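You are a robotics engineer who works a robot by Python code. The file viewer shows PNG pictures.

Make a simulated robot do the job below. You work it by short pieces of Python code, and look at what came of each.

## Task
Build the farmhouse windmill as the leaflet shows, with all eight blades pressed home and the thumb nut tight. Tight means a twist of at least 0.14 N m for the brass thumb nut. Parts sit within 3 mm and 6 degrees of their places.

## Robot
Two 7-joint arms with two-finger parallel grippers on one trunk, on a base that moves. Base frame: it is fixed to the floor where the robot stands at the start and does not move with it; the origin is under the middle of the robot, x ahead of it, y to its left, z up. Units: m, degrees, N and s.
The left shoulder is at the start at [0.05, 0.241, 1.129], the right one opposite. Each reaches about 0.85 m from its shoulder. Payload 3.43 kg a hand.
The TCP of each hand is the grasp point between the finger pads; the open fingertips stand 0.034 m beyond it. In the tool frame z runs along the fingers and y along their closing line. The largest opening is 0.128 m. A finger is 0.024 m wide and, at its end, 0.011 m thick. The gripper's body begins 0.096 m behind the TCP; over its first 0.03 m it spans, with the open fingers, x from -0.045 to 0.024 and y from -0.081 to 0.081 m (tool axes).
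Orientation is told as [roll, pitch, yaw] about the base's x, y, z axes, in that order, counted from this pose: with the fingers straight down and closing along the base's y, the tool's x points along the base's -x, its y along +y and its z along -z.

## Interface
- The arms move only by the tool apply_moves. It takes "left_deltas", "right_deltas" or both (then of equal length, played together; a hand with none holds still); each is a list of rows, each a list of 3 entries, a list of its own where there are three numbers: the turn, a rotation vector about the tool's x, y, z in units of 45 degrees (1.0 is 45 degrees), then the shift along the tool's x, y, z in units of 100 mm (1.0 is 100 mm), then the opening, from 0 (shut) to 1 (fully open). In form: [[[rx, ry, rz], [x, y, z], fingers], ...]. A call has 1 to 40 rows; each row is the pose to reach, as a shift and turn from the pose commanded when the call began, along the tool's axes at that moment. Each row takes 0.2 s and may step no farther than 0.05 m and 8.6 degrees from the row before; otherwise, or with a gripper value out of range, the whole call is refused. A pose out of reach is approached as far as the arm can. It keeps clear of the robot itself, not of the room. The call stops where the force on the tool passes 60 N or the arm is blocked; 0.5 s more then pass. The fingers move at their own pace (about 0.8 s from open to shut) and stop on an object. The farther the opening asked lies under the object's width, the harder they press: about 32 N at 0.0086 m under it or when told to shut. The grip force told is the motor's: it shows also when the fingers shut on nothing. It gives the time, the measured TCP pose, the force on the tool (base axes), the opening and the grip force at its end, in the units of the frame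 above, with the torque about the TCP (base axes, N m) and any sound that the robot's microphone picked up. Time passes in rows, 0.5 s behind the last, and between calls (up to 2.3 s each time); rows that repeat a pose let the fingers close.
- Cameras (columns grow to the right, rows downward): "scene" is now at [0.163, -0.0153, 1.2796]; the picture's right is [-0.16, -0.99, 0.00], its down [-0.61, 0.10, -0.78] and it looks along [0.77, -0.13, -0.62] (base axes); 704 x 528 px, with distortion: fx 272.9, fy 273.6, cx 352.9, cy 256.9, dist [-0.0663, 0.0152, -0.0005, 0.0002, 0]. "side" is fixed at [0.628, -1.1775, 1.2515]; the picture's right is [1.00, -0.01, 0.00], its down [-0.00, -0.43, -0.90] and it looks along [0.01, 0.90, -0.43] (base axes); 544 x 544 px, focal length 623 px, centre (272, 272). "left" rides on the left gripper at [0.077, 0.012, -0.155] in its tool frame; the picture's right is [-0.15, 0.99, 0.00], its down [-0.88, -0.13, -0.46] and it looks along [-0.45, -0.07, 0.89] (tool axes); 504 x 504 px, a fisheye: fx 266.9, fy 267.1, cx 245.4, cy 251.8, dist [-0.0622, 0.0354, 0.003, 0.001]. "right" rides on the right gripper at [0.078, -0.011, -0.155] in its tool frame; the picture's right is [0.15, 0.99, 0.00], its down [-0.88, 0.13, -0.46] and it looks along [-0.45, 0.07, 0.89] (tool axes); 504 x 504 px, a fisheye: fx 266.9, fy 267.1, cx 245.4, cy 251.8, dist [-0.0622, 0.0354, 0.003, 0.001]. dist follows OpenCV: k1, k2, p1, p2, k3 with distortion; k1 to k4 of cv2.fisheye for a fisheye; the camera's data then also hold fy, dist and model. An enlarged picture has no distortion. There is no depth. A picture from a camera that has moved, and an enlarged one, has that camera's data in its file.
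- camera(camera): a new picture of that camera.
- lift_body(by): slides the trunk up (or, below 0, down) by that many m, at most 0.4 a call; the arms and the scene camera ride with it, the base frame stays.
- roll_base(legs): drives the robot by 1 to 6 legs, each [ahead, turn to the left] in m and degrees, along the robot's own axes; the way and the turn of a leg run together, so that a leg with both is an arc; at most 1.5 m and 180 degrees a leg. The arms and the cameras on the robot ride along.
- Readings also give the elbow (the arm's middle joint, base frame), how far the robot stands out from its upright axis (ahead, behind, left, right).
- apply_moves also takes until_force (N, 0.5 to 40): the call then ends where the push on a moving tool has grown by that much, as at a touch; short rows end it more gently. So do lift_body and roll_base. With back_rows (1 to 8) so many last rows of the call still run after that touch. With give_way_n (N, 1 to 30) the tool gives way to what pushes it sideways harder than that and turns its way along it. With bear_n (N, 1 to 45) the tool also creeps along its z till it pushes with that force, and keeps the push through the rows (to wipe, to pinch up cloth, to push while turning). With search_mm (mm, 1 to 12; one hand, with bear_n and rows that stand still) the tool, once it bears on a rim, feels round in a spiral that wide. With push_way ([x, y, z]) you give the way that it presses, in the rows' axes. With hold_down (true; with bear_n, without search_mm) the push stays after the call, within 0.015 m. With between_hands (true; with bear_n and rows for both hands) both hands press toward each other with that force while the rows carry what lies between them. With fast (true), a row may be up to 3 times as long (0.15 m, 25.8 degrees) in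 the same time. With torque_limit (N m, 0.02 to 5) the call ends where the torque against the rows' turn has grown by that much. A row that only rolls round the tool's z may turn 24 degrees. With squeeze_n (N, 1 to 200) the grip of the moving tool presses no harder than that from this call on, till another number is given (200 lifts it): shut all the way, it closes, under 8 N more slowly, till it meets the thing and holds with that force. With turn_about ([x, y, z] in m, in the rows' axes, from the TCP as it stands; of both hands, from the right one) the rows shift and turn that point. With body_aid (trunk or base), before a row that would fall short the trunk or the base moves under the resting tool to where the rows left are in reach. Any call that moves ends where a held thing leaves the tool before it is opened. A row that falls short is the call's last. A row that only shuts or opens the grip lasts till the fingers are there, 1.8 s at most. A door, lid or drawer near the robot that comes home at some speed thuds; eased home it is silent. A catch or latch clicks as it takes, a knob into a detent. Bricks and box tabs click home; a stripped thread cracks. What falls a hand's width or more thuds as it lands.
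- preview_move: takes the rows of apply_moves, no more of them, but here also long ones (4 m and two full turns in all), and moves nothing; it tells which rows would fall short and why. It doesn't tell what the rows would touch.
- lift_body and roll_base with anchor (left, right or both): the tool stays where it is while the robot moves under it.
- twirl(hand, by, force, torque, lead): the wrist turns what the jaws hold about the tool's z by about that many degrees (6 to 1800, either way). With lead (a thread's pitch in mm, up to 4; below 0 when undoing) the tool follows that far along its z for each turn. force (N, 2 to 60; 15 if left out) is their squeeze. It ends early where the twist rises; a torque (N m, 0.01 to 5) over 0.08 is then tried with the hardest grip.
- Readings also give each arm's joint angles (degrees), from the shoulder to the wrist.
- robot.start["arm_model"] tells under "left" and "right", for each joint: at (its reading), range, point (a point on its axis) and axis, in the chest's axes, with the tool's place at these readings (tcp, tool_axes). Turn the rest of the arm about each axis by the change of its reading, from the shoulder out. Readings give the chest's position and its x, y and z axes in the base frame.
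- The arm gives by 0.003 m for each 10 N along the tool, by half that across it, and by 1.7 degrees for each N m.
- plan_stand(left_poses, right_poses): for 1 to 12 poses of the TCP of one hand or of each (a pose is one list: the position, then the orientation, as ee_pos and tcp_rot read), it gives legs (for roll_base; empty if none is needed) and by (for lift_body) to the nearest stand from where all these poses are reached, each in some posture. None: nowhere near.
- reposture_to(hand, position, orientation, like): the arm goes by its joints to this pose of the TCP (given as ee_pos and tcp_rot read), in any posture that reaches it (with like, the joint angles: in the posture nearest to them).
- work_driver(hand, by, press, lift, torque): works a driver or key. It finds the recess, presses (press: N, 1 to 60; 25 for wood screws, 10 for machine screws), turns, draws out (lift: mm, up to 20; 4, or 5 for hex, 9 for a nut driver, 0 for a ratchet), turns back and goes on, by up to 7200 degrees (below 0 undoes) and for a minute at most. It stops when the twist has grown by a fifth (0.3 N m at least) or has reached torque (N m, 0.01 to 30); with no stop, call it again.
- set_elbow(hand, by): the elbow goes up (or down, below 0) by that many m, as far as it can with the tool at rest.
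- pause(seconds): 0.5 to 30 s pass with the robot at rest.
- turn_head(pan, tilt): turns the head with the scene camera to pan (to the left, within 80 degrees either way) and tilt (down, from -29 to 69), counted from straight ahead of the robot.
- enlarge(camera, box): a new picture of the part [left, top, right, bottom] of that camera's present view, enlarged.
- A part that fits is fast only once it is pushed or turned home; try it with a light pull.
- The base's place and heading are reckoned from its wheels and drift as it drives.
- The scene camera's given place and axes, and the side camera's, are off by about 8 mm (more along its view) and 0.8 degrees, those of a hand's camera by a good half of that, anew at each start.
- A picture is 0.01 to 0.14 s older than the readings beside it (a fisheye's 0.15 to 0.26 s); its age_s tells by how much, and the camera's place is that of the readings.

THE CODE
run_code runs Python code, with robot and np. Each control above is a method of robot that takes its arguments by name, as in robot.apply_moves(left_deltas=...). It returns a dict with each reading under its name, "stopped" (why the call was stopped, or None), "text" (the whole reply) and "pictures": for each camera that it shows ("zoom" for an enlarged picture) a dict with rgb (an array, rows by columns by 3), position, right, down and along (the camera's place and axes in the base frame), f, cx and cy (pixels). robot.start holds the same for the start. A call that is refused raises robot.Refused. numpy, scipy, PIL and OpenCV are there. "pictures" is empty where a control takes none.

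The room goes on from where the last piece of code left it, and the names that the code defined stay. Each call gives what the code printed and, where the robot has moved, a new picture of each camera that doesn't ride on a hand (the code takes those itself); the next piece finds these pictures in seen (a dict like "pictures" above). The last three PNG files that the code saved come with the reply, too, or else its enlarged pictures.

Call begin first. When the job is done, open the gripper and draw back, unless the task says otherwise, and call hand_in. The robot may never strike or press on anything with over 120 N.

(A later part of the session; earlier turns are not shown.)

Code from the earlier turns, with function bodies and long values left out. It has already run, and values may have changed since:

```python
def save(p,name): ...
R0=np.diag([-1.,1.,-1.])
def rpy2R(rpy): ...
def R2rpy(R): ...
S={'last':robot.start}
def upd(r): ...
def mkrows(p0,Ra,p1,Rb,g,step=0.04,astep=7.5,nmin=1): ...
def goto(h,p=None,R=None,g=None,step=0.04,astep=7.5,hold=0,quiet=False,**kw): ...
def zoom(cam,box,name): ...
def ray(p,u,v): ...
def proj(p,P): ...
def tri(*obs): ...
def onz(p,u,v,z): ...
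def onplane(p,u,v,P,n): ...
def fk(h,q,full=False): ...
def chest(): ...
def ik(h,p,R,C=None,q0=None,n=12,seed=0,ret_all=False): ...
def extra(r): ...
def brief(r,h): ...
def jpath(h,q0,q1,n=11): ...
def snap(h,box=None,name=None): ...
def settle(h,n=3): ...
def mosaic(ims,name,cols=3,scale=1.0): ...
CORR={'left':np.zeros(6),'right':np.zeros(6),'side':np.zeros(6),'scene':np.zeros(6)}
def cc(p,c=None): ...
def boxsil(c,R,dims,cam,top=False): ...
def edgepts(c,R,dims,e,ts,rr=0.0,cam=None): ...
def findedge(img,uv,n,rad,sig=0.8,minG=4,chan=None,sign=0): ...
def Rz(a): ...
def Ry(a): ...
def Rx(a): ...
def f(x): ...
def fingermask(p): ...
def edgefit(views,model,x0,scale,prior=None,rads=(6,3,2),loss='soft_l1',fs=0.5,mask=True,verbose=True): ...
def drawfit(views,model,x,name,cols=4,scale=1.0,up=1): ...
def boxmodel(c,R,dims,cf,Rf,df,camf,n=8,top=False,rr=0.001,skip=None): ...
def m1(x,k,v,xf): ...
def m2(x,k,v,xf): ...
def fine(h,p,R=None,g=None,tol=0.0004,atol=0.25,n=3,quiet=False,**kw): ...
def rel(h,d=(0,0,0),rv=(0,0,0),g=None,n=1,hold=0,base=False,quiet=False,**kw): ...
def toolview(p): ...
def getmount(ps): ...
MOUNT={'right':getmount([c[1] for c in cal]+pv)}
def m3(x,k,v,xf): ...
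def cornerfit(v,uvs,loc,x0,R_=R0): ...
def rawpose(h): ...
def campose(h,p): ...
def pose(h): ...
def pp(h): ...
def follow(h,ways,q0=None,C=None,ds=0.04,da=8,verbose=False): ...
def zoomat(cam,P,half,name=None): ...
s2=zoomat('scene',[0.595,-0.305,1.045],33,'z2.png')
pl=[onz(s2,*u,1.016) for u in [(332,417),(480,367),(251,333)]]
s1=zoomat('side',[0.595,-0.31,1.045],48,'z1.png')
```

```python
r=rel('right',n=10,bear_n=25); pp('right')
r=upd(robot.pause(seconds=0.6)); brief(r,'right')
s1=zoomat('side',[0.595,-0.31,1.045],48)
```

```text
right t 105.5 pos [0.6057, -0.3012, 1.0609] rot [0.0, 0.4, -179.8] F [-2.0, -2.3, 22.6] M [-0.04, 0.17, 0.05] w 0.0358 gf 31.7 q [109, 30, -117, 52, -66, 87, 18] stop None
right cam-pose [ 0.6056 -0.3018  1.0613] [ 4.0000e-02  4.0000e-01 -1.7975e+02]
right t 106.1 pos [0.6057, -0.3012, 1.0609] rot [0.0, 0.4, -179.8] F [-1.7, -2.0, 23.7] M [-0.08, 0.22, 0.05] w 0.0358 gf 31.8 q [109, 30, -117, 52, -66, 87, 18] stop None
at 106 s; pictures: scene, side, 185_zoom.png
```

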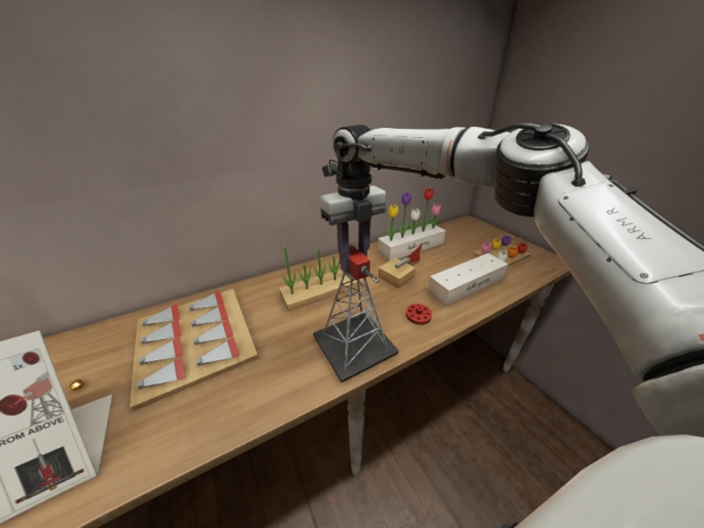

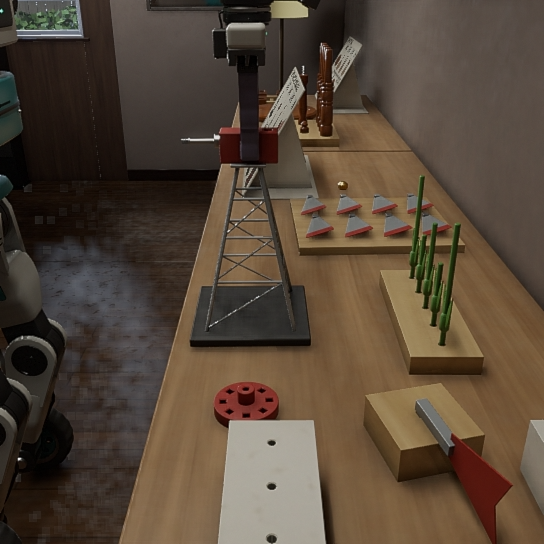

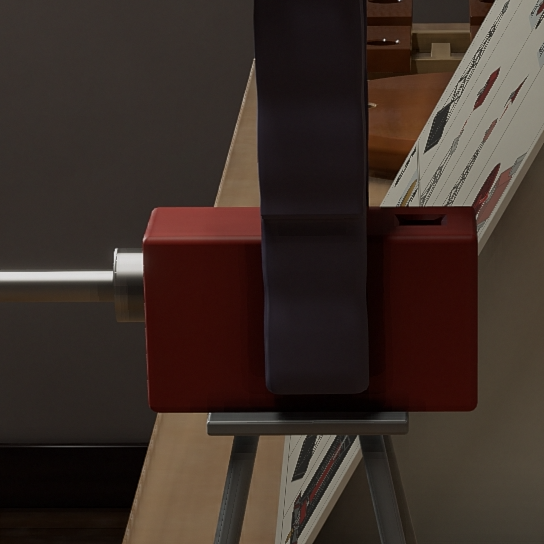

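```python
for dz in (0.005,0.002,0.001,0.001):
    r=rel('right',[0,0,dz],base=True,n=2,hold=4)
    if r['right_force'][2]<-5: break
s1=zoomat('side',[0.595,-0.31,1.045],48,'z1.png')
```

```text
right t 107.4 pos [0.6057, -0.3013, 1.0609] rot [0.0, 0.4, -179.8] F [-0.8, 0.7, 13.6] M [-0.06, 0.09, 0.0] w 0.0358 gf 32.2 q [109, 30, -117, 53, -66, 87, 18] stop None
right t 108.7 pos [0.6057, -0.3013, 1.0609] rot [0.0, 0.4, -179.8] F [-1.7, 0.6, 10.0] M [-0.07, 0.01, 0.02] w 0.0358 gf 32.0 q [109, 30, -117, 53, -66, 87, 18] stop None
right t 110.0 pos [0.6057, -0.3012, 1.0609] rot [0.0, 0.4, -179.8] F [-2.8, -0.6, 10.9] M [-0.02, 0.01, 0.0] w 0.0358 gf 31.5 q [109, 30, -117, 53, -66, 87, 18] stop None
right t 111.3 pos [0.6057, -0.3012, 1.0609] rot [0.0, 0.3, -179.8] F [-2.1, -0.8, 9.1] M [-0.02, -0.03, 0.03] w 0.0358 gf 31.6 q [109, 30, -117, 53, -66, 87, 18] stop None
at 111 s; pictures: scene, side, z1.png
```

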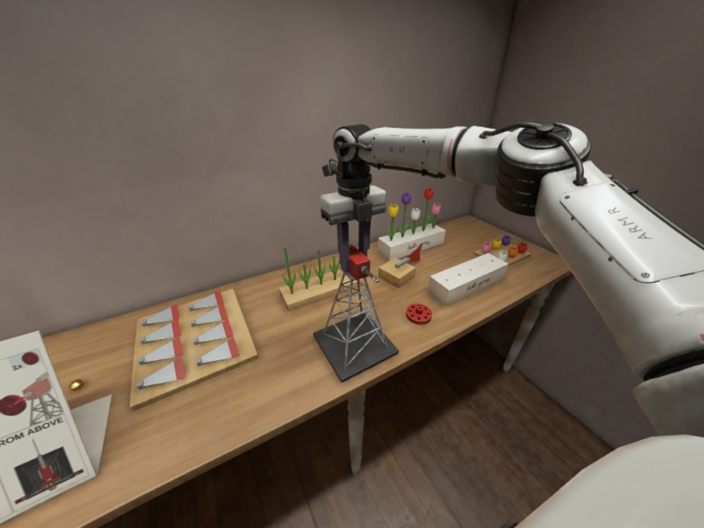

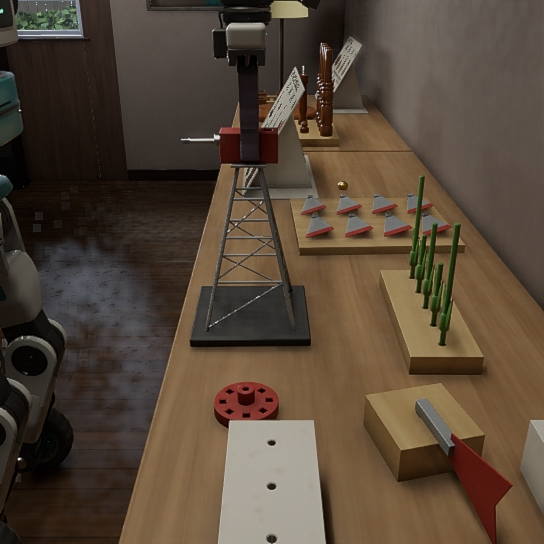

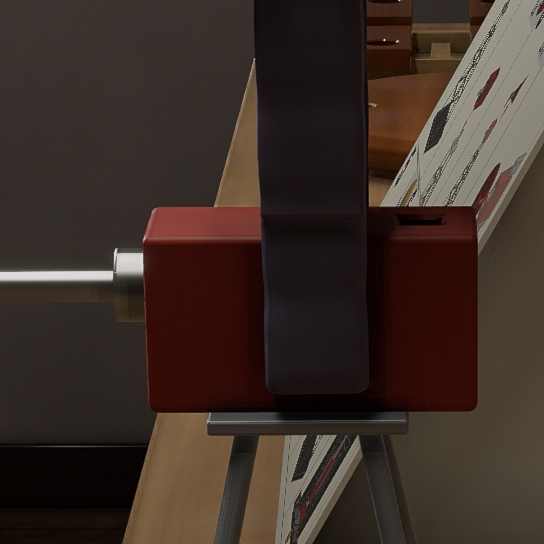

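```python
for dz in (0.004,0.002,0.002,0.0015,0.0015):
    r=rel('right',[0,0,dz],base=True,n=2,hold=4)
    if r['right_force'][2]<-5: break
s1=zoomat('side',[0.595,-0.31,1.045],48,'z1.png')
```

```text
right t 112.6 pos [0.6054, -0.3009, 1.061] rot [0.0, 0.2, -179.8] F [0.2, -1.0, 2.5] M [-0.01, -0.14, -0.03] w 0.0358 gf 32.3 q [110, 30, -117, 53, -66, 87, 18] stop None
right t 113.9 pos [0.6054, -0.301, 1.0616] rot [-0.1, -0.2, -179.8] F [0.5, 0.4, -1.3] M [0.02, 0.0, -0.01] w 0.0358 gf 32.0 q [110, 30, -117, 53, -66, 87, 18] stop None
right t 115.2 pos [0.6065, -0.3026, 1.0626] rot [-0.2, -0.2, -179.8] F [-2.0, 0.6, -2.4] M [0.04, 0.04, -0.01] w 0.0358 gf 32.0 q [109, 30, -117, 52, -66, 87, 18] stop None
right t 116.5 pos [0.6053, -0.3034, 1.0651] rot [-0.1, -0.1, -179.8] F [-0.1, -0.2, -2.0] M [0.06, 0.02, -0.01] w 0.0358 gf 32.0 q [110, 30, -117, 52, -66, 88, 18] stop None
right t 117.8 pos [0.6053, -0.3034, 1.0655] rot [-0.1, -0.1, -179.8] F [-1.0, -0.2, -1.4] M [0.02, 0.02, -0.02] w 0.0358 gf 32.3 q [110, 30, -117, 52, -66, 88, 18] stop None
at 118 s; pictures: scene, side, z1.png
```

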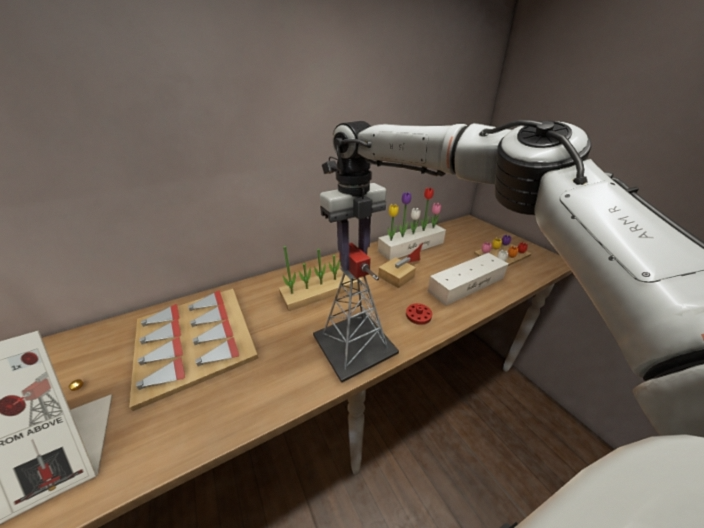

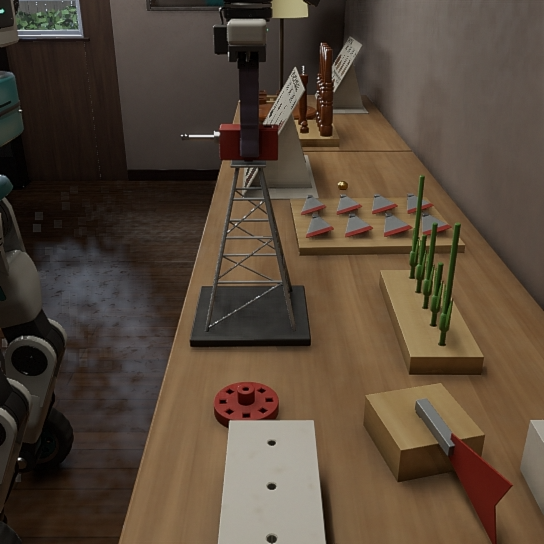

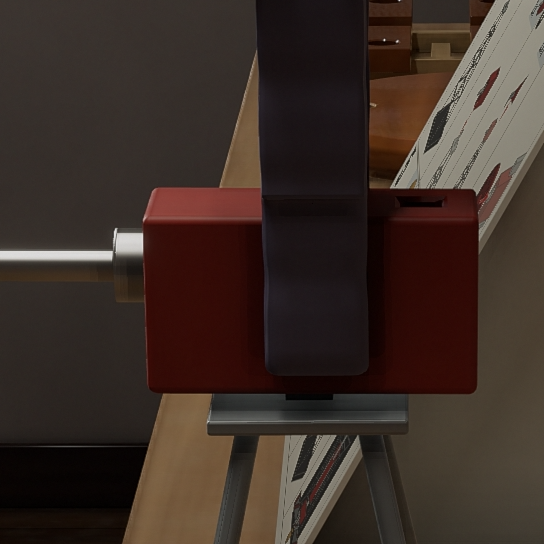

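```python
r=rel('right',[0,0,-0.010],base=True,n=10,until_force=5)
r=rel('right',g=0.5,hold=4)
r=rel('right',[0,0,0.07],base=True,n=4,hold=2); pp('right')
s_head=zoomat('side',[0.585,-0.31,1.045],60,'z1.png')
print(onplane(s1,313,411,[0,-0.3017-0.018,0],[0,1,0]))
hv=[zoomat('right',[0.59,-0.3017,1.05],75,'z2.png')]
```

```text
right t 120.2 pos [0.6057, -0.3016, 1.0602] rot [-0.1, -0.1, -179.8] F [-0.9, 2.0, -0.2] M [-0.04, -0.03, 0.02] w 0.0358 gf 31.7 q [109, 30, -117, 52, -66, 87, 18] stop stopped in row 10 (right hand): the force on the tool changed by as much as was asked; the commanded pose now lies on the row's line, as far along as the tool got stopped in row 10 (right hand): the force on the tool changed by as much as was asked; the commanded pose now lies on the row's line, as far along as the tool got
right t 121.8 pos [0.6064, -0.3042, 1.0625] rot [-0.1, -0.1, -179.8] F [0.2, -0.1, 0.3] M [-0.01, 0.03, -0.03] w 0.0637 gf 0.1 q [109, 30, -117, 52, -66, 87, 18] stop None
right t 123.1 pos [0.6047, -0.3023, 1.1298] rot [-0.1, -0.1, -179.8] F [0.8, -0.3, 0.1] M [0.01, -0.01, 0.02] w 0.0637 gf 0.1 q [114, 27, -115, 46, -65, 96, 16] stop None
right cam-pose [ 0.603  -0.3011  1.1317] [-7.0000e-02 -6.0000e-02 -1.7963e+02]
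[ 0.60514783 -0.3197      1.01285972]
at 123 s; pictures: scene, side, z1.png, z2.png
```

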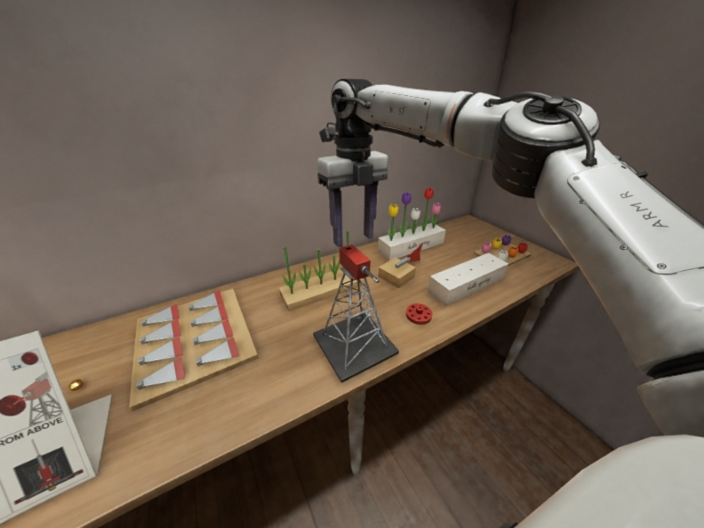

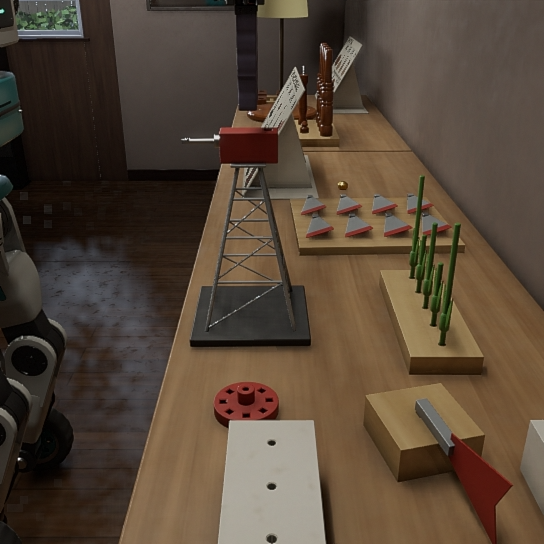

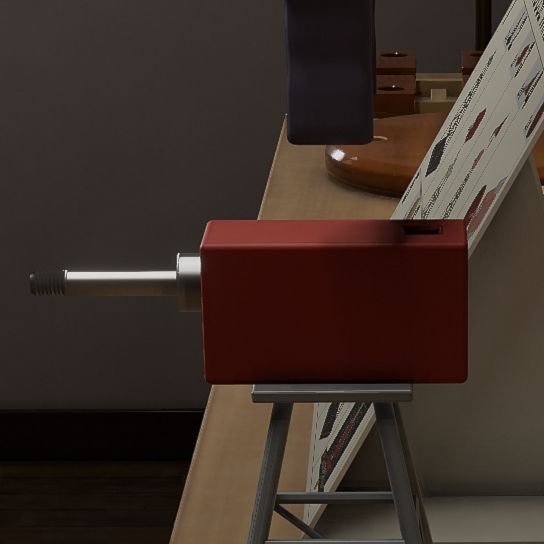

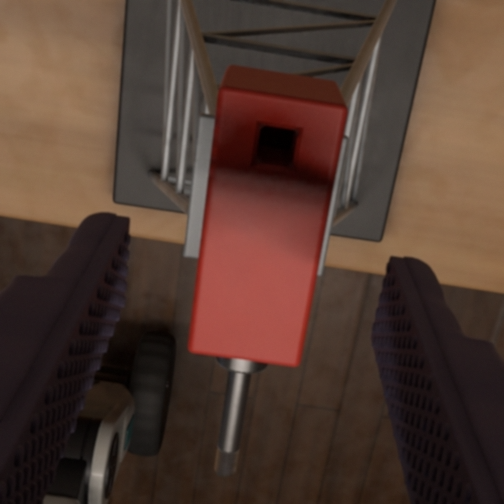

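```python
def C_(x,y,hd,z): return np.array([x,y,z]),Rz(hd)
RH=lambda roll=0: Rx(roll)@Ry(-90)@R0   # fingers along +x
print(np.round(RH(),2))
q0=S['last']['right_joint angles']
for st in [(0.15,-0.45,20,1.2),(0.12,-0.45,30,1.2),(0.20,-0.42,0,1.2),(0.18,-0.35,10,1.2)]:
    C=C_(*st); print(st)
    q=ik('right',[0.6,-0.55,1.05],rpy2R([0,0,-40]),C=C,q0=[112,34,-108,80,-72,90,-80],n=1)
    follow('right',[([0.81,-0.64,0.95],[0,0,-76]),([0.81,-0.64,0.84],[0,0,-76]),([0.75,-0.55,1.1],[0,0,-40]),([0.66,-0.3,1.14],[0,0,0]),([0.6,-0.54,1.0],[0,0,0]),([0.6,-0.54,0.80],[0,0,0]),([0.55,-0.5,1.0],[0,0,0]),([0.47,-0.3,1.045],RH(180))],q0=q[1],C=C,verbose=True,ds=0.08,da=15)
print(robot.plan_stand(right_poses=[[0.81,-0.64,0.84,0,0,-76],[0.66,-0.3,1.14,0,0,0]])['text'])
```

```text
[[-0.  0.  1.]
 [ 0.  1.  0.]
 [-1.  0. -0.]]
(0.15, -0.45, 20, 1.2)
(np.float64(25.1), np.float64(0.0), array([  98,   50, -107,   67,  -81,   82,  -68]), array([ 0.56, -0.8 ,  1.22]))
(np.float64(38.5), np.float64(0.0), array([  86,   46, -109,   61,  -82,   70,  -70]), array([ 0.56, -0.78,  1.18]))
(np.float64(16.4), np.float64(0.0), array([ 112,   44, -101,   77,  -76,   99,  -87]), array([ 0.56, -0.77,  1.29]))
(np.float64(15.2), np.float64(0.0), array([ 113,    6,  -95,   58,  -70,  100, -107]), array([ 0.55, -0.58,  1.32]))
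(np.float64(20.0), np.float64(0.0), array([ 108,   57, -104,  119,  -81,   86,  -99]), array([ 0.53, -0.83,  1.25]))
(np.float64(24.9), np.float64(0.0), array([  84,   51, -115,  111, -105,   64,  -96]), array([ 0.55, -0.8 ,  1.17]))
(np.float64(18.8), np.float64(0.0), array([ 106,   50, -101,  125,  -81,   86,  -86]), array([ 0.55, -0.8 ,  1.26]))
(np.float64(0.0), np.float64(67.9), array([ -23,  -23,  -65,  107, -114,  -70, -115]), array([ 0.14, -0.56,  0.94]))
(0.12, -0.45, 30, 1.2)
(np.float64(19.0), np.float64(0.0), array([  97,   64, -103,   69,  -85,   84,  -70]), array([ 0.55, -0.79,  1.21]))
(np.float64(37.9), np.float64(0.0), array([  84,   60, -105,   63,  -83,   70,  -72]), array([ 0.56, -0.77,  1.18]))
(np.float64(11.8), np.float64(0.0), array([112,  58, -97,  80, -81, 103, -88]), array([ 0.56, -0.77,  1.26]))
(np.float64(12.3), np.float64(0.0), array([ 112,   22,  -94,   66,  -73,  102, -104]), array([ 0.57, -0.58,  1.31]))
(np.float64(16.9), np.float64(0.0), array([ 107,   72, -102,  122,  -84,   91, -101]), array([ 0.52, -0.83,  1.23]))
(np.float64(22.1), np.float64(0.0), array([  83,   66, -114,  113, -106,   64,  -98]), array([ 0.54, -0.8 ,  1.17]))
(np.float64(15.3), np.float64(0.0), array([105,  66, -99, 129, -82,  90, -87]), array([ 0.54, -0.8 ,  1.24]))
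(np.float64(0.0), np.float64(78.2), array([ -22,  -23,  -56,  113, -114,  -69, -116]), array([ 0.14, -0.56,  0.94]))
(0.2, -0.42, 0, 1.2)
(np.float64(30.6), np.float64(0.0), array([  97,   23, -108,   55,  -76,   81,  -75]), array([ 0.54, -0.77,  1.23]))
(np.float64(37.1), np.float64(0.0), array([  85,   20, -110,   48,  -79,   71,  -77]), array([ 0.55, -0.75,  1.17]))
(np.float64(19.9), np.float64(0.0), array([ 111,   20, -100,   67,  -71,   95,  -94]), array([ 0.53, -0.75,  1.3 ]))
(np.float64(7.4), np.float64(0.0), array([ 115,  -16,  -93,   48,  -66,   99, -115]), array([ 0.52, -0.56,  1.32]))
(np.float64(22.2), np.float64(0.0), array([ 107,   35, -103,  113,  -78,   82, -105]), array([ 0.5 , -0.82,  1.28]))
(np.float64(31.0), np.float64(0.0), array([  86,   30, -116,  104, -101,   64, -102]), array([ 0.53, -0.8 ,  1.17]))
(np.float64(24.6), np.float64(0.0), array([ 106,   29, -100,  119,  -78,   82,  -92]), array([ 0.52, -0.8 ,  1.28]))
(np.float64(0.0), np.float64(46.8), array([ -47,  -21,  -71,  107, -133,  -49, -104]), array([ 0.05, -0.53,  1.  ]))
(0.18, -0.35, 10, 1.2)
(np.float64(23.9), np.float64(0.0), array([  97,   46, -105,   62,  -81,   83,  -79]), array([ 0.53, -0.75,  1.22]))
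(np.float64(38.3), np.float64(0.0), array([  84,   43, -106,   56,  -82,   71,  -81]), array([ 0.54, -0.73,  1.17]))
(np.float64(15.9), np.float64(0.0), array([112,  44, -99,  78, -76,  99, -96]), array([ 0.52, -0.74,  1.28]))
(np.float64(16.2), np.float64(0.0), array([ 114,   13,  -93,   74,  -68,   99, -107]), array([ 0.56, -0.58,  1.32]))
(np.float64(20.3), np.float64(0.0), array([ 107,   62, -103,  121,  -82,   88, -111]), array([ 0.47, -0.81,  1.24]))
(np.float64(22.4), np.float64(0.0), array([  84,   56, -114,  113, -106,   64, -108]), array([ 0.5 , -0.79,  1.17]))
(np.float64(13.6), np.float64(0.0), array([ 106,   57, -100,  130,  -81,   87,  -98]), array([ 0.49, -0.79,  1.25]))
(np.float64(0.0), np.float64(74.9), array([ -48,  -14,  -64,  124, -128,  -48, -106]), array([ 0.04, -0.53,  1.  ]))
legs: [[0.0, -53.1], [0.375, 0.0], [0.0, 68.1]]
by: -0.1
at 123 s; pictures: scene, side
```

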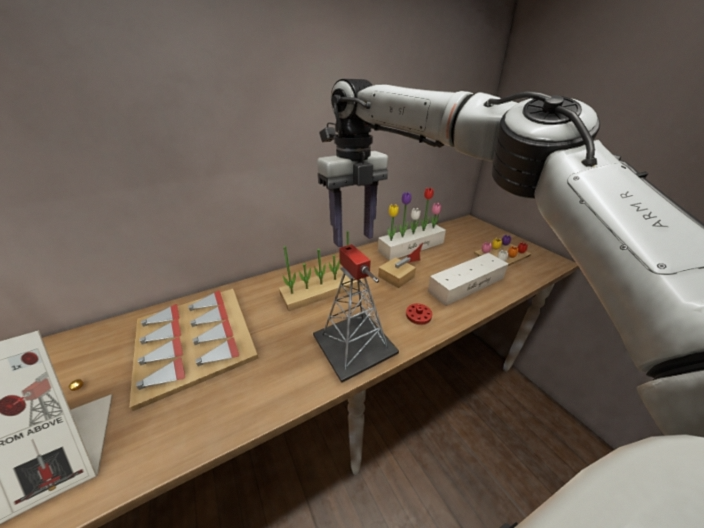

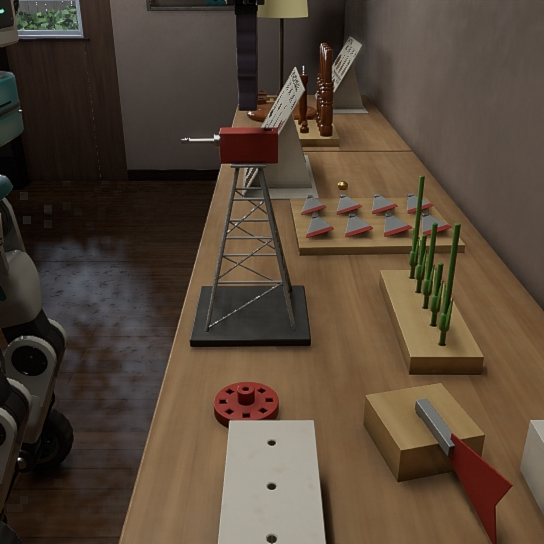

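```python
sc=snap('scene'); print('leg',onz(sc,356,471,0),'leg2',onz(sc,509,369,0))
r=goto('right',[0.50,-0.30,1.16],[0,0,-120])
r=goto('right',[0.36,-0.30,1.17],[0,0,-60])
r=goto('left',[0.34,0.22,1.18],[0,0,0])
print(r['stands out'],r['robot x, y, heading'])
def drive(x,y,hd,back=False):
    X,Y,H=S['last']['robot x, y, heading']
    d=np.hypot(x-X,y-Y); a=np.degrees(np.arctan2(y-Y,x-X))
    if back: a+=180; d=-d
    w=lambda t:(t+180)%360-180
    legs=[[0.0,float(w(a-H))],[float(d),0.0],[0.0,float(w(hd-a))]]
    legs=[l for l in legs if abs(l[0])>0.002 or abs(l[1])>0.3]
    r=upd(robot.roll_base(legs=legs)); print(legs,'->',r['robot x, y, heading'],r['stopped'],extra(r),r['stands out']); return r
r=drive(0.17,-0.37,15)
r=upd(robot.turn_head(pan=-25,tilt=42))
```

```text
leg [ 0.5334 -0.2836  0.    ] leg2 [ 0.5088 -1.3014  0.    ]
right t 125.1 pos [0.5052, -0.3009, 1.1599] rot [0.3, 0.3, -120.2] F [0.7, 0.8, -0.5] M [-0.01, 0.0, 0.02] w 0.0637 gf 0.1 q [124, 46, -109, 82, -68, 98, -26] stop None
right t 127.5 pos [0.362, -0.3028, 1.1721] rot [-0.4, 0.2, -60.2] F [0.2, -0.6, -0.4] M [0.04, -0.02, 0.01] w 0.0637 gf 0.0 q [131, 64, -102, 113, -63, 106, -69] stop None
left t 129.0 pos [0.3359, 0.2172, 1.1797] rot [0.1, 0.1, 0.0] F [-0.6, -0.1, -0.9] M [-0.02, 0.01, -0.02] w 0.1279 gf 0.1 q [147, 50, -118, 118, -51, 92, -120] stop None
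[0.431, 0.28, 0.536, 0.577] [0.0011, -0.0032, -0.1]
[[0.0, -65.17539877872963], [0.40381858550591754, 0.0], [0.0, 80.2753987787296]] -> [0.1667, -0.363, 17.2] None [] [0.431, 0.28, 0.537, 0.577]
at 139 s; pictures: scene, side
```

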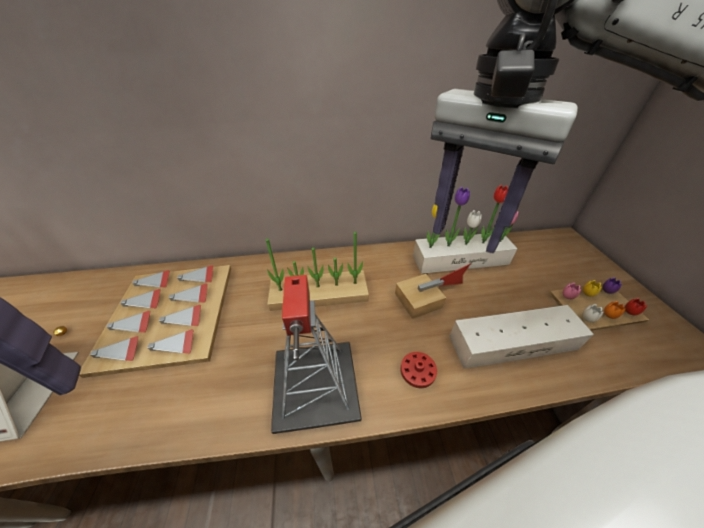

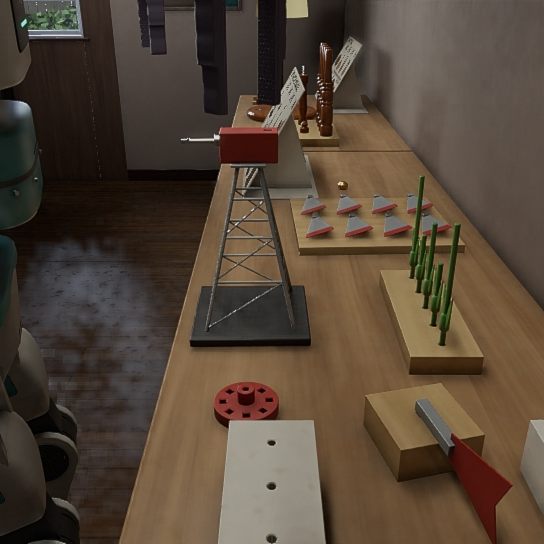

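```python
tv=[]
for P_,rp in (([0.76,-0.60,1.02],[0,0,-76]),([0.80,-0.63,0.92],[0,0,-76]),([0.79,-0.63,0.92],[0,0,-20]),([0.80,-0.62,0.91],[0,0,-110])):
    r=goto('right',P_,rp,g=0.45,hold=3)
    if P_[2]<1.0: tv.append(zoomat('right',[0.81,-0.64,0.815],65))
mosaic(tv,'m.png',3)
```

```text
right t 141.0 pos [0.7592, -0.599, 1.0216] rot [0.2, -0.1, -76.0] F [0.0, 0.3, 0.7] M [0.03, 0.02, 0.0] w 0.058 gf 0.0 q [110, 59, -112, 85, -80, 86, -64] stop None
right t 142.4 pos [0.7965, -0.633, 0.92] rot [0.2, -0.1, -76.0] F [0.9, 0.1, 0.8] M [-0.04, 0.01, 0.02] w 0.058 gf 0.0 q [97, 56, -115, 71, -80, 73, -74] stop None
right t 144.6 pos [0.7897, -0.6276, 0.9188] rot [-0.2, 0.1, -20.1] F [0.3, 0.2, -0.2] M [0.01, 0.02, 0.0] w 0.058 gf 0.1 q [95, 57, -111, 74, -82, 75, -127] stop None
right t 147.7 pos [0.7998, -0.6205, 0.9086] rot [-0.2, 0.2, -110.0] F [0.7, -0.3, -0.1] M [-0.01, -0.01, -0.02] w 0.058 gf 0.1 q [98, 54, -117, 70, -78, 72, -39] stop None
at 148 s; pictures: scene, side, m.png
```

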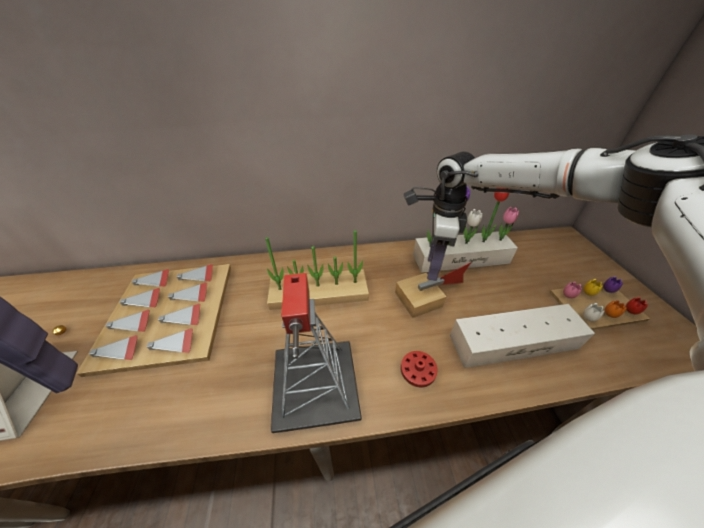

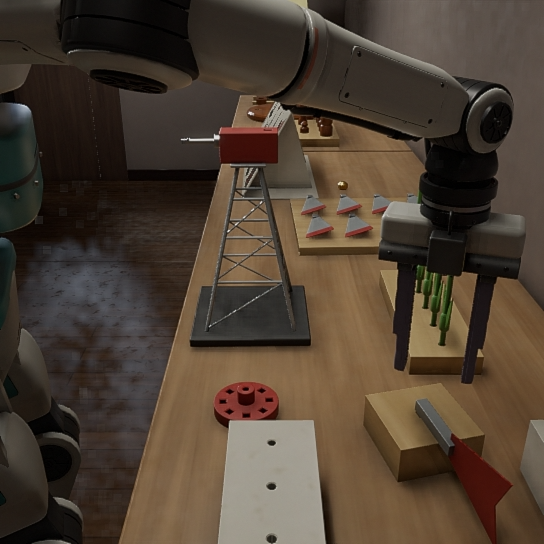

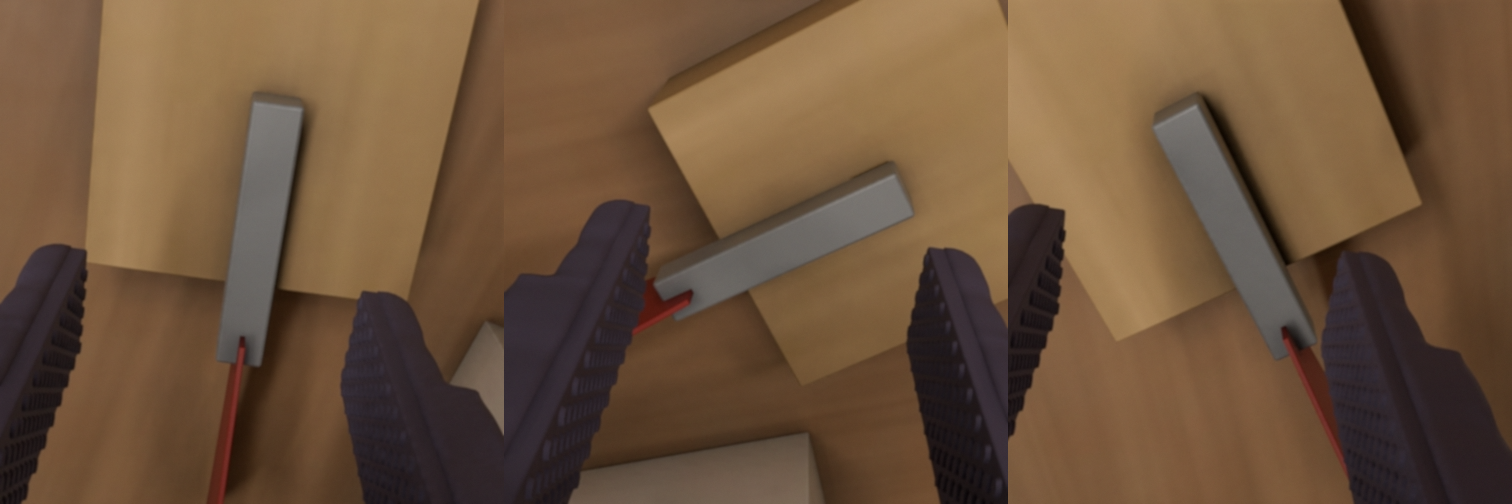

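```python
def trim(views,pts,W=504): return tri(*[(cc(v),u-W*k,w) for k,(v,q) in enumerate(zip(views,pts)) if q is not None for u,w in [q]])
A=trim(tv,[(252,101),(893,174),(1155,125)]);B=trim(tv,[(303,107),(913,216),(1197,104)]);Cc=trim(tv,[(217,361),(661,283),(1276,360)]);D=trim(tv,[(261,366),(677,320),(1315,343)])
for q in (A,B,Cc,D): print(q)
print('blk',trim(tv,[(87,261),(649,110),(1119,341)]),trim(tv,[(409,300),(805,385),(1421,203)]))
print('vane',trim(tv,[(241,338),(691,294),(1285,330)]))
fr=(A[0]+B[0])/2; bk=(Cc[0]+D[0])/2; print(fr,bk,np.linalg.norm(fr-bk),np.degrees(np.arctan2(*(bk-fr)[1::-1])))
def m4(x,k,v,xf):
    cam=cc(v); camf=cam['position']
    def pb(x): return np.array([x[0],x[1],x[2]-0.007]),Rz(x[3]),[x[4],x[5],0.014]
    P,T=boxmodel(*pb(x),*pb(xf),camf,n=12,skip=lambda e:e[0]==2 or e[4]==-1,rr=0.0007)
    return cam,P,T,dict(chan=[1,0,-1],minG=2)
m=(fr+bk)/2
x4=edgefit(tv,m4,[m[0],m[1],m[2],-76,0.08,0.014],[1e-3,1e-3,1e-3,1,1e-3,1e-3],rads=(8,4),prior=lambda x:np.array([(x[4]-0.08)*300])); print(np.round(x4,4))
```

```text
(array([ 0.7919, -0.5976,  0.8144]), [0.0007, 0.0004, 0.0005])
(array([ 0.8043, -0.5939,  0.8171]), [0.0013, 0.0007, 0.0008])
(array([ 0.811 , -0.6702,  0.816 ]), [0.0013, 0.0012, 0.0005])
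(array([ 0.8237, -0.6681,  0.8145]), [0.0018, 0.0008, 0.001])
blk (array([ 0.7645, -0.6627,  0.7993]), [0.0014, 0.0006, 0.0008]) (array([ 0.86  , -0.6363,  0.801 ]), [0.0018, 0.0008, 0.0011])
vane (array([ 0.8153, -0.6616,  0.8158]), [0.0009, 0.0004, 0.0006])
[ 0.7981  -0.59575  0.81575] [ 0.81735 -0.66915  0.81525] 0.07588394098885483 -75.30447667629622
rad 8 n [22, 21, 22] med|res| 0.38
rad 4 n [21, 22, 22] med|res| 0.4
[ 8.08300e-01 -6.34900e-01  8.06800e-01 -7.55394e+01  8.00000e-02
  1.88000e-02]
at 148 s; pictures: none, as the robot has not moved
```

```python
ud=(bk-fr); ud[2]=0; ud/=np.linalg.norm(ud)
gp=fr+ud*0.025
r=goto('right',[gp[0],gp[1],0.875],[0,0,-75.3],g=0.3,hold=3); pp('right')
r=goto('right',[gp[0],gp[1],0.8375],[0,0,-75.3],step=0.01,hold=3); pp('right'); print(gp)
t0=snap('right',[175,160,305,290],'z1.png')
s_=zoomat('side',[0.81,-0.63,0.82],60,'z2.png')
```

```text
right t 149.4 pos [0.8055, -0.6189, 0.8748] rot [0.0, 0.1, -75.2] F [-0.9, 0.7, 0.0] M [0.03, 0.02, -0.01] w 0.0389 gf 0.1 q [91, 51, -115, 66, -79, 69, -75] stop None
right cam-pose [ 0.8061 -0.6194  0.8748] [-5.000e-02  2.300e-01 -7.506e+01]
right t 150.9 pos [0.8019, -0.6185, 0.8394] rot [0.1, -0.1, -75.4] F [0.1, -0.3, 3.9] M [0.02, 0.09, -0.01] w 0.0389 gf 0.0 q [87, 50, -115, 64, -80, 65, -76] stop None
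right cam-pose [ 0.8041 -0.6183  0.8391] [ 5.000e-02 -1.800e-01 -7.519e+01]
[ 0.80444206 -0.61993219  0.81575   ]
at 151 s; pictures: scene, side, z1.png, z2.png
```

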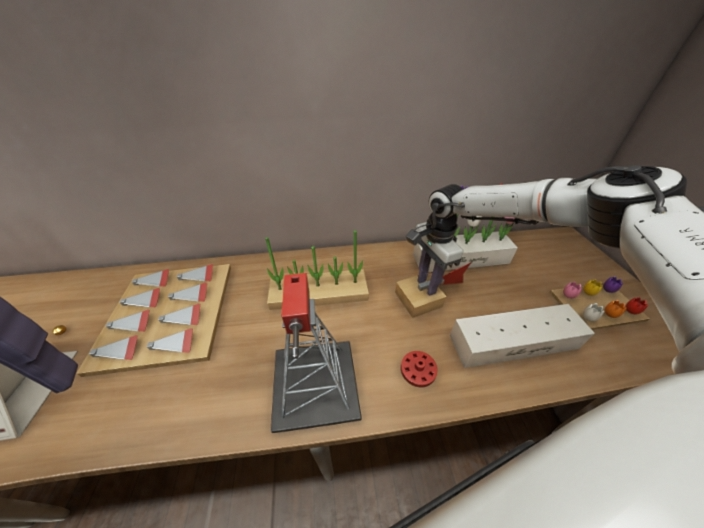

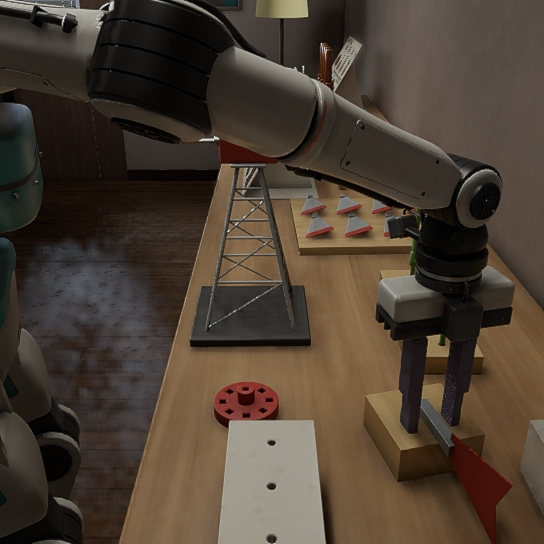

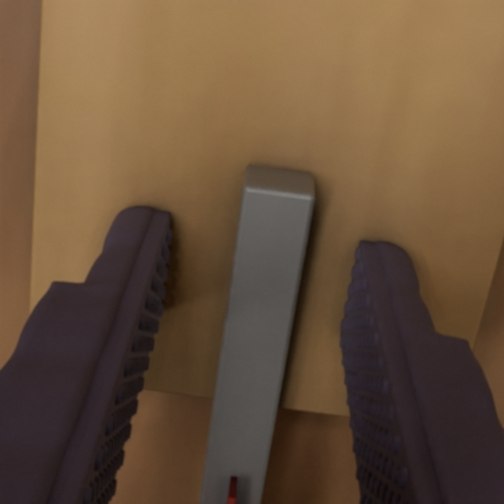

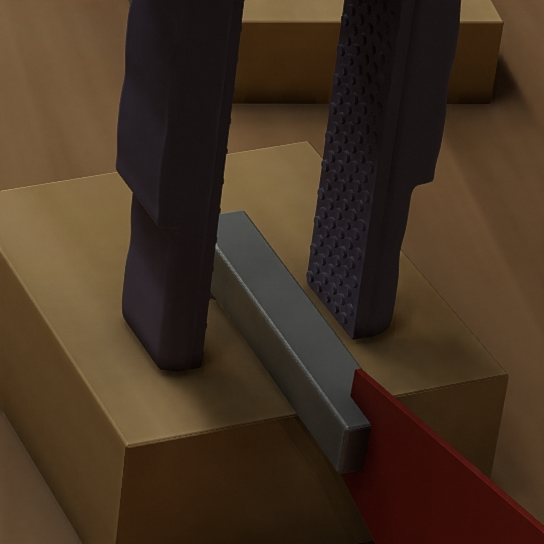

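```python
CORR['right'][:3]+=MOUNT['right'][1].T@np.array([0,0,-4.7]); print(CORR['right'])
r=rel('right',[0,0.0012,-0.0035],n=2,hold=3); pp('right')
r=rel('right',g=0.0,hold=5)
t1=snap('right',[175,160,305,290])
r=rel('right',[0,0,0.008],base=True,n=8,hold=2)
t2=snap('right',[175,160,305,290])
mosaic([t1,t2],'m.png',2)
s_=zoomat('side',[0.81,-0.63,0.82],60,'z2.png')
```

```text
[ 4.07592396  3.06254097 -4.8214436   0.20839744 -0.22986802 -0.23710804]
right t 152.0 pos [0.8052, -0.62, 0.8411] rot [0.1, -0.2, -75.3] F [-0.1, 0.2, 0.5] M [0.0, 0.04, 0.01] w 0.0389 gf 0.2 q [87, 50, -114, 64, -79, 65, -76] stop None
right cam-pose [ 0.8051 -0.6195  0.8425] [ 6.000e-02 -1.800e-01 -7.512e+01]
right t 153.8 pos [0.8052, -0.62, 0.8411] rot [0.1, -0.2, -75.3] F [0.0, -0.1, -0.6] M [0.02, 0.02, 0.0] w 0.0127 gf 31.8 q [87, 50, -114, 64, -79, 65, -76] stop None
right t 155.9 pos [0.8043, -0.6177, 0.8492] rot [0.2, -0.1, -75.4] F [-0.5, -0.9, -0.6] M [0.03, 0.0, -0.05] w 0.0127 gf 32.0 q [88, 51, -114, 65, -80, 66, -75] stop None
at 156 s; pictures: scene, side, m.png, z2.png
```

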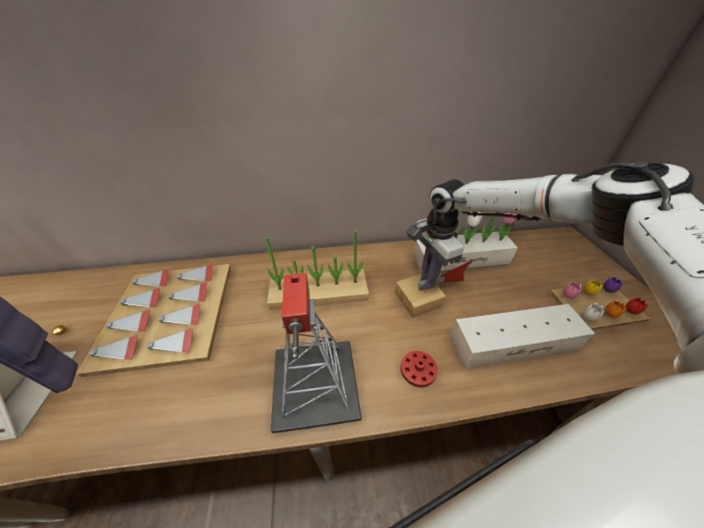

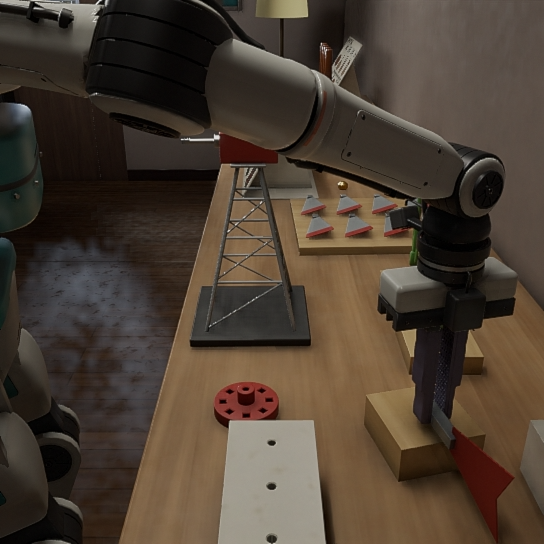

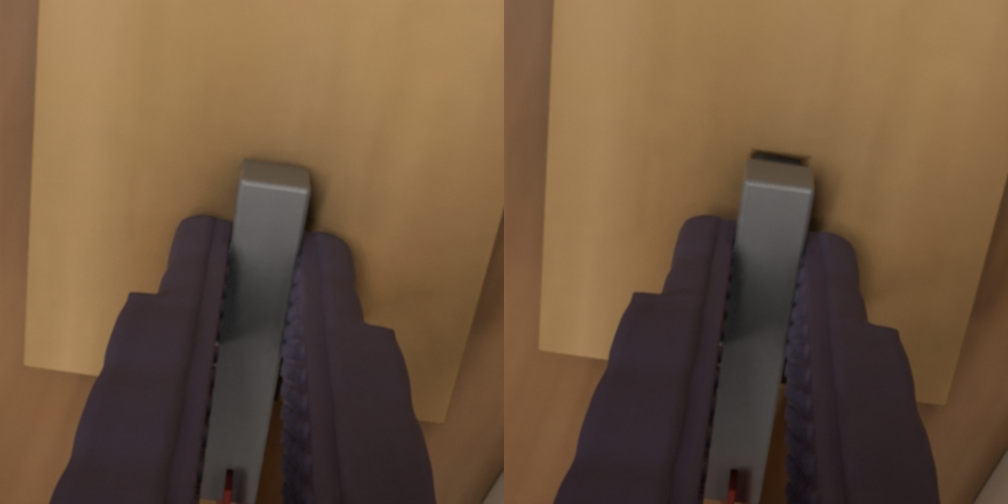

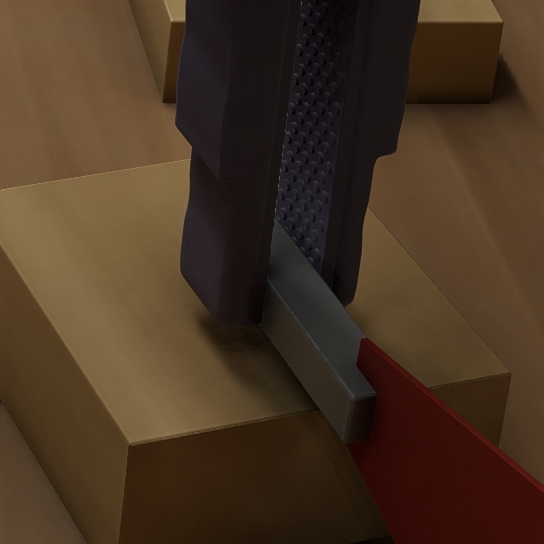

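```python
r=rel('right',[0,0,0.035],base=True,n=12,hold=1)
t3=snap('right',[175,160,305,290])
r=rel('right',[0,0,0.05],base=True,n=4,hold=1)
t4=snap('right',[175,160,305,290])
mosaic([t3,t4],'m.png',2,0.7)
s_=zoomat('side',[0.81,-0.64,0.91],70,'z2.png')
```

```text
right t 158.6 pos [0.8045, -0.6196, 0.8828] rot [0.1, -0.1, -75.3] F [1.0, -0.2, -0.1] M [0.07, 0.01, 0.0] w 0.0127 gf 31.4 q [92, 52, -115, 67, -80, 69, -74] stop None
right t 159.8 pos [0.8043, -0.6198, 0.9355] rot [0.1, -0.1, -75.4] F [0.5, 0.6, -0.3] M [0.02, -0.02, 0.03] w 0.0127 gf 31.8 q [98, 54, -113, 70, -80, 76, -74] stop None
at 160 s; pictures: scene, side, m.png, z2.png
```

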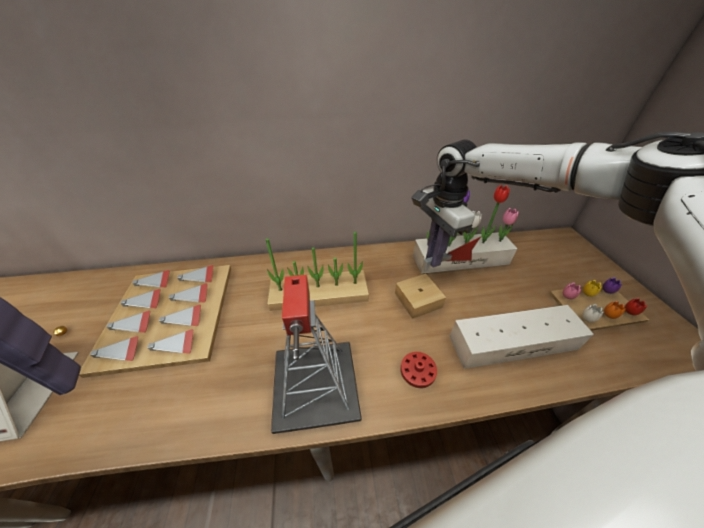

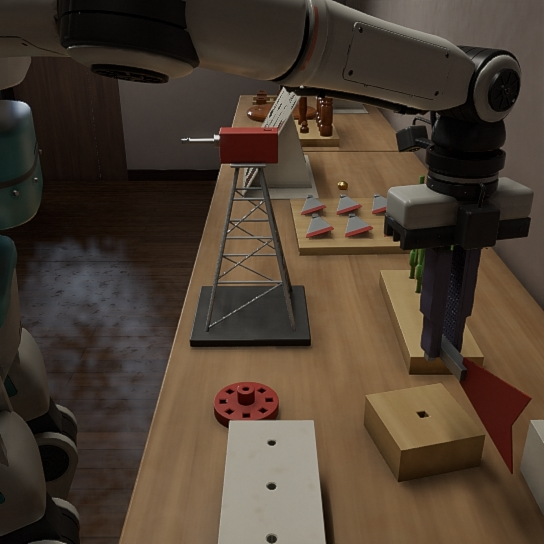

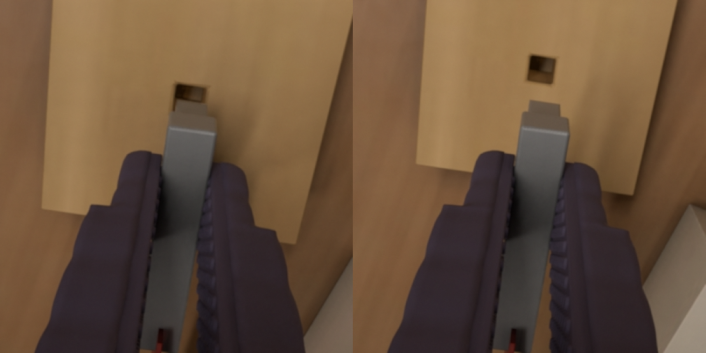

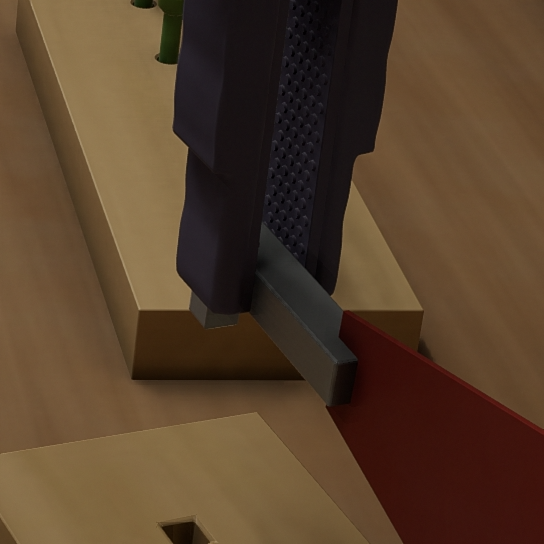

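```python
r=goto('right',[0.78,-0.58,1.08],[0,0,-70],step=0.03)
r=goto('right',[0.72,-0.48,1.15],[0,0,-30],step=0.03)
r=goto('right',[0.665,-0.302,1.16],[0,0,0],step=0.03,hold=3); pp('right')
h1=snap('right',[150,100,350,300],'z1.png')
s1=zoomat('side',[0.65,-0.31,1.09],70,'z2.png')
```

```text
right t 161.6 pos [0.777, -0.5778, 1.0801] rot [-0.3, -0.1, -70.3] F [0.8, -0.3, -0.7] M [0.05, 0.01, -0.02] w 0.0127 gf 32.0 q [114, 53, -110, 77, -76, 93, -71] stop None
right t 163.3 pos [0.7219, -0.4791, 1.1495] rot [-0.1, 0.0, -29.8] F [-0.4, 0.1, -0.3] M [0.02, 0.02, -0.05] w 0.0127 gf 31.9 q [119, 44, -103, 84, -70, 100, -94] stop None
right t 165.4 pos [0.6639, -0.3011, 1.1583] rot [0.5, -0.3, 0.0] F [0.1, 0.6, -0.6] M [-0.03, 0.01, -0.01] w 0.0127 gf 31.4 q [116, 20, -97, 77, -67, 97, -105] stop None
right cam-pose [ 0.666  -0.3012  1.1588] [ 0.42 -0.2   0.11]
at 165 s; pictures: scene, side, z1.png, z2.png
```

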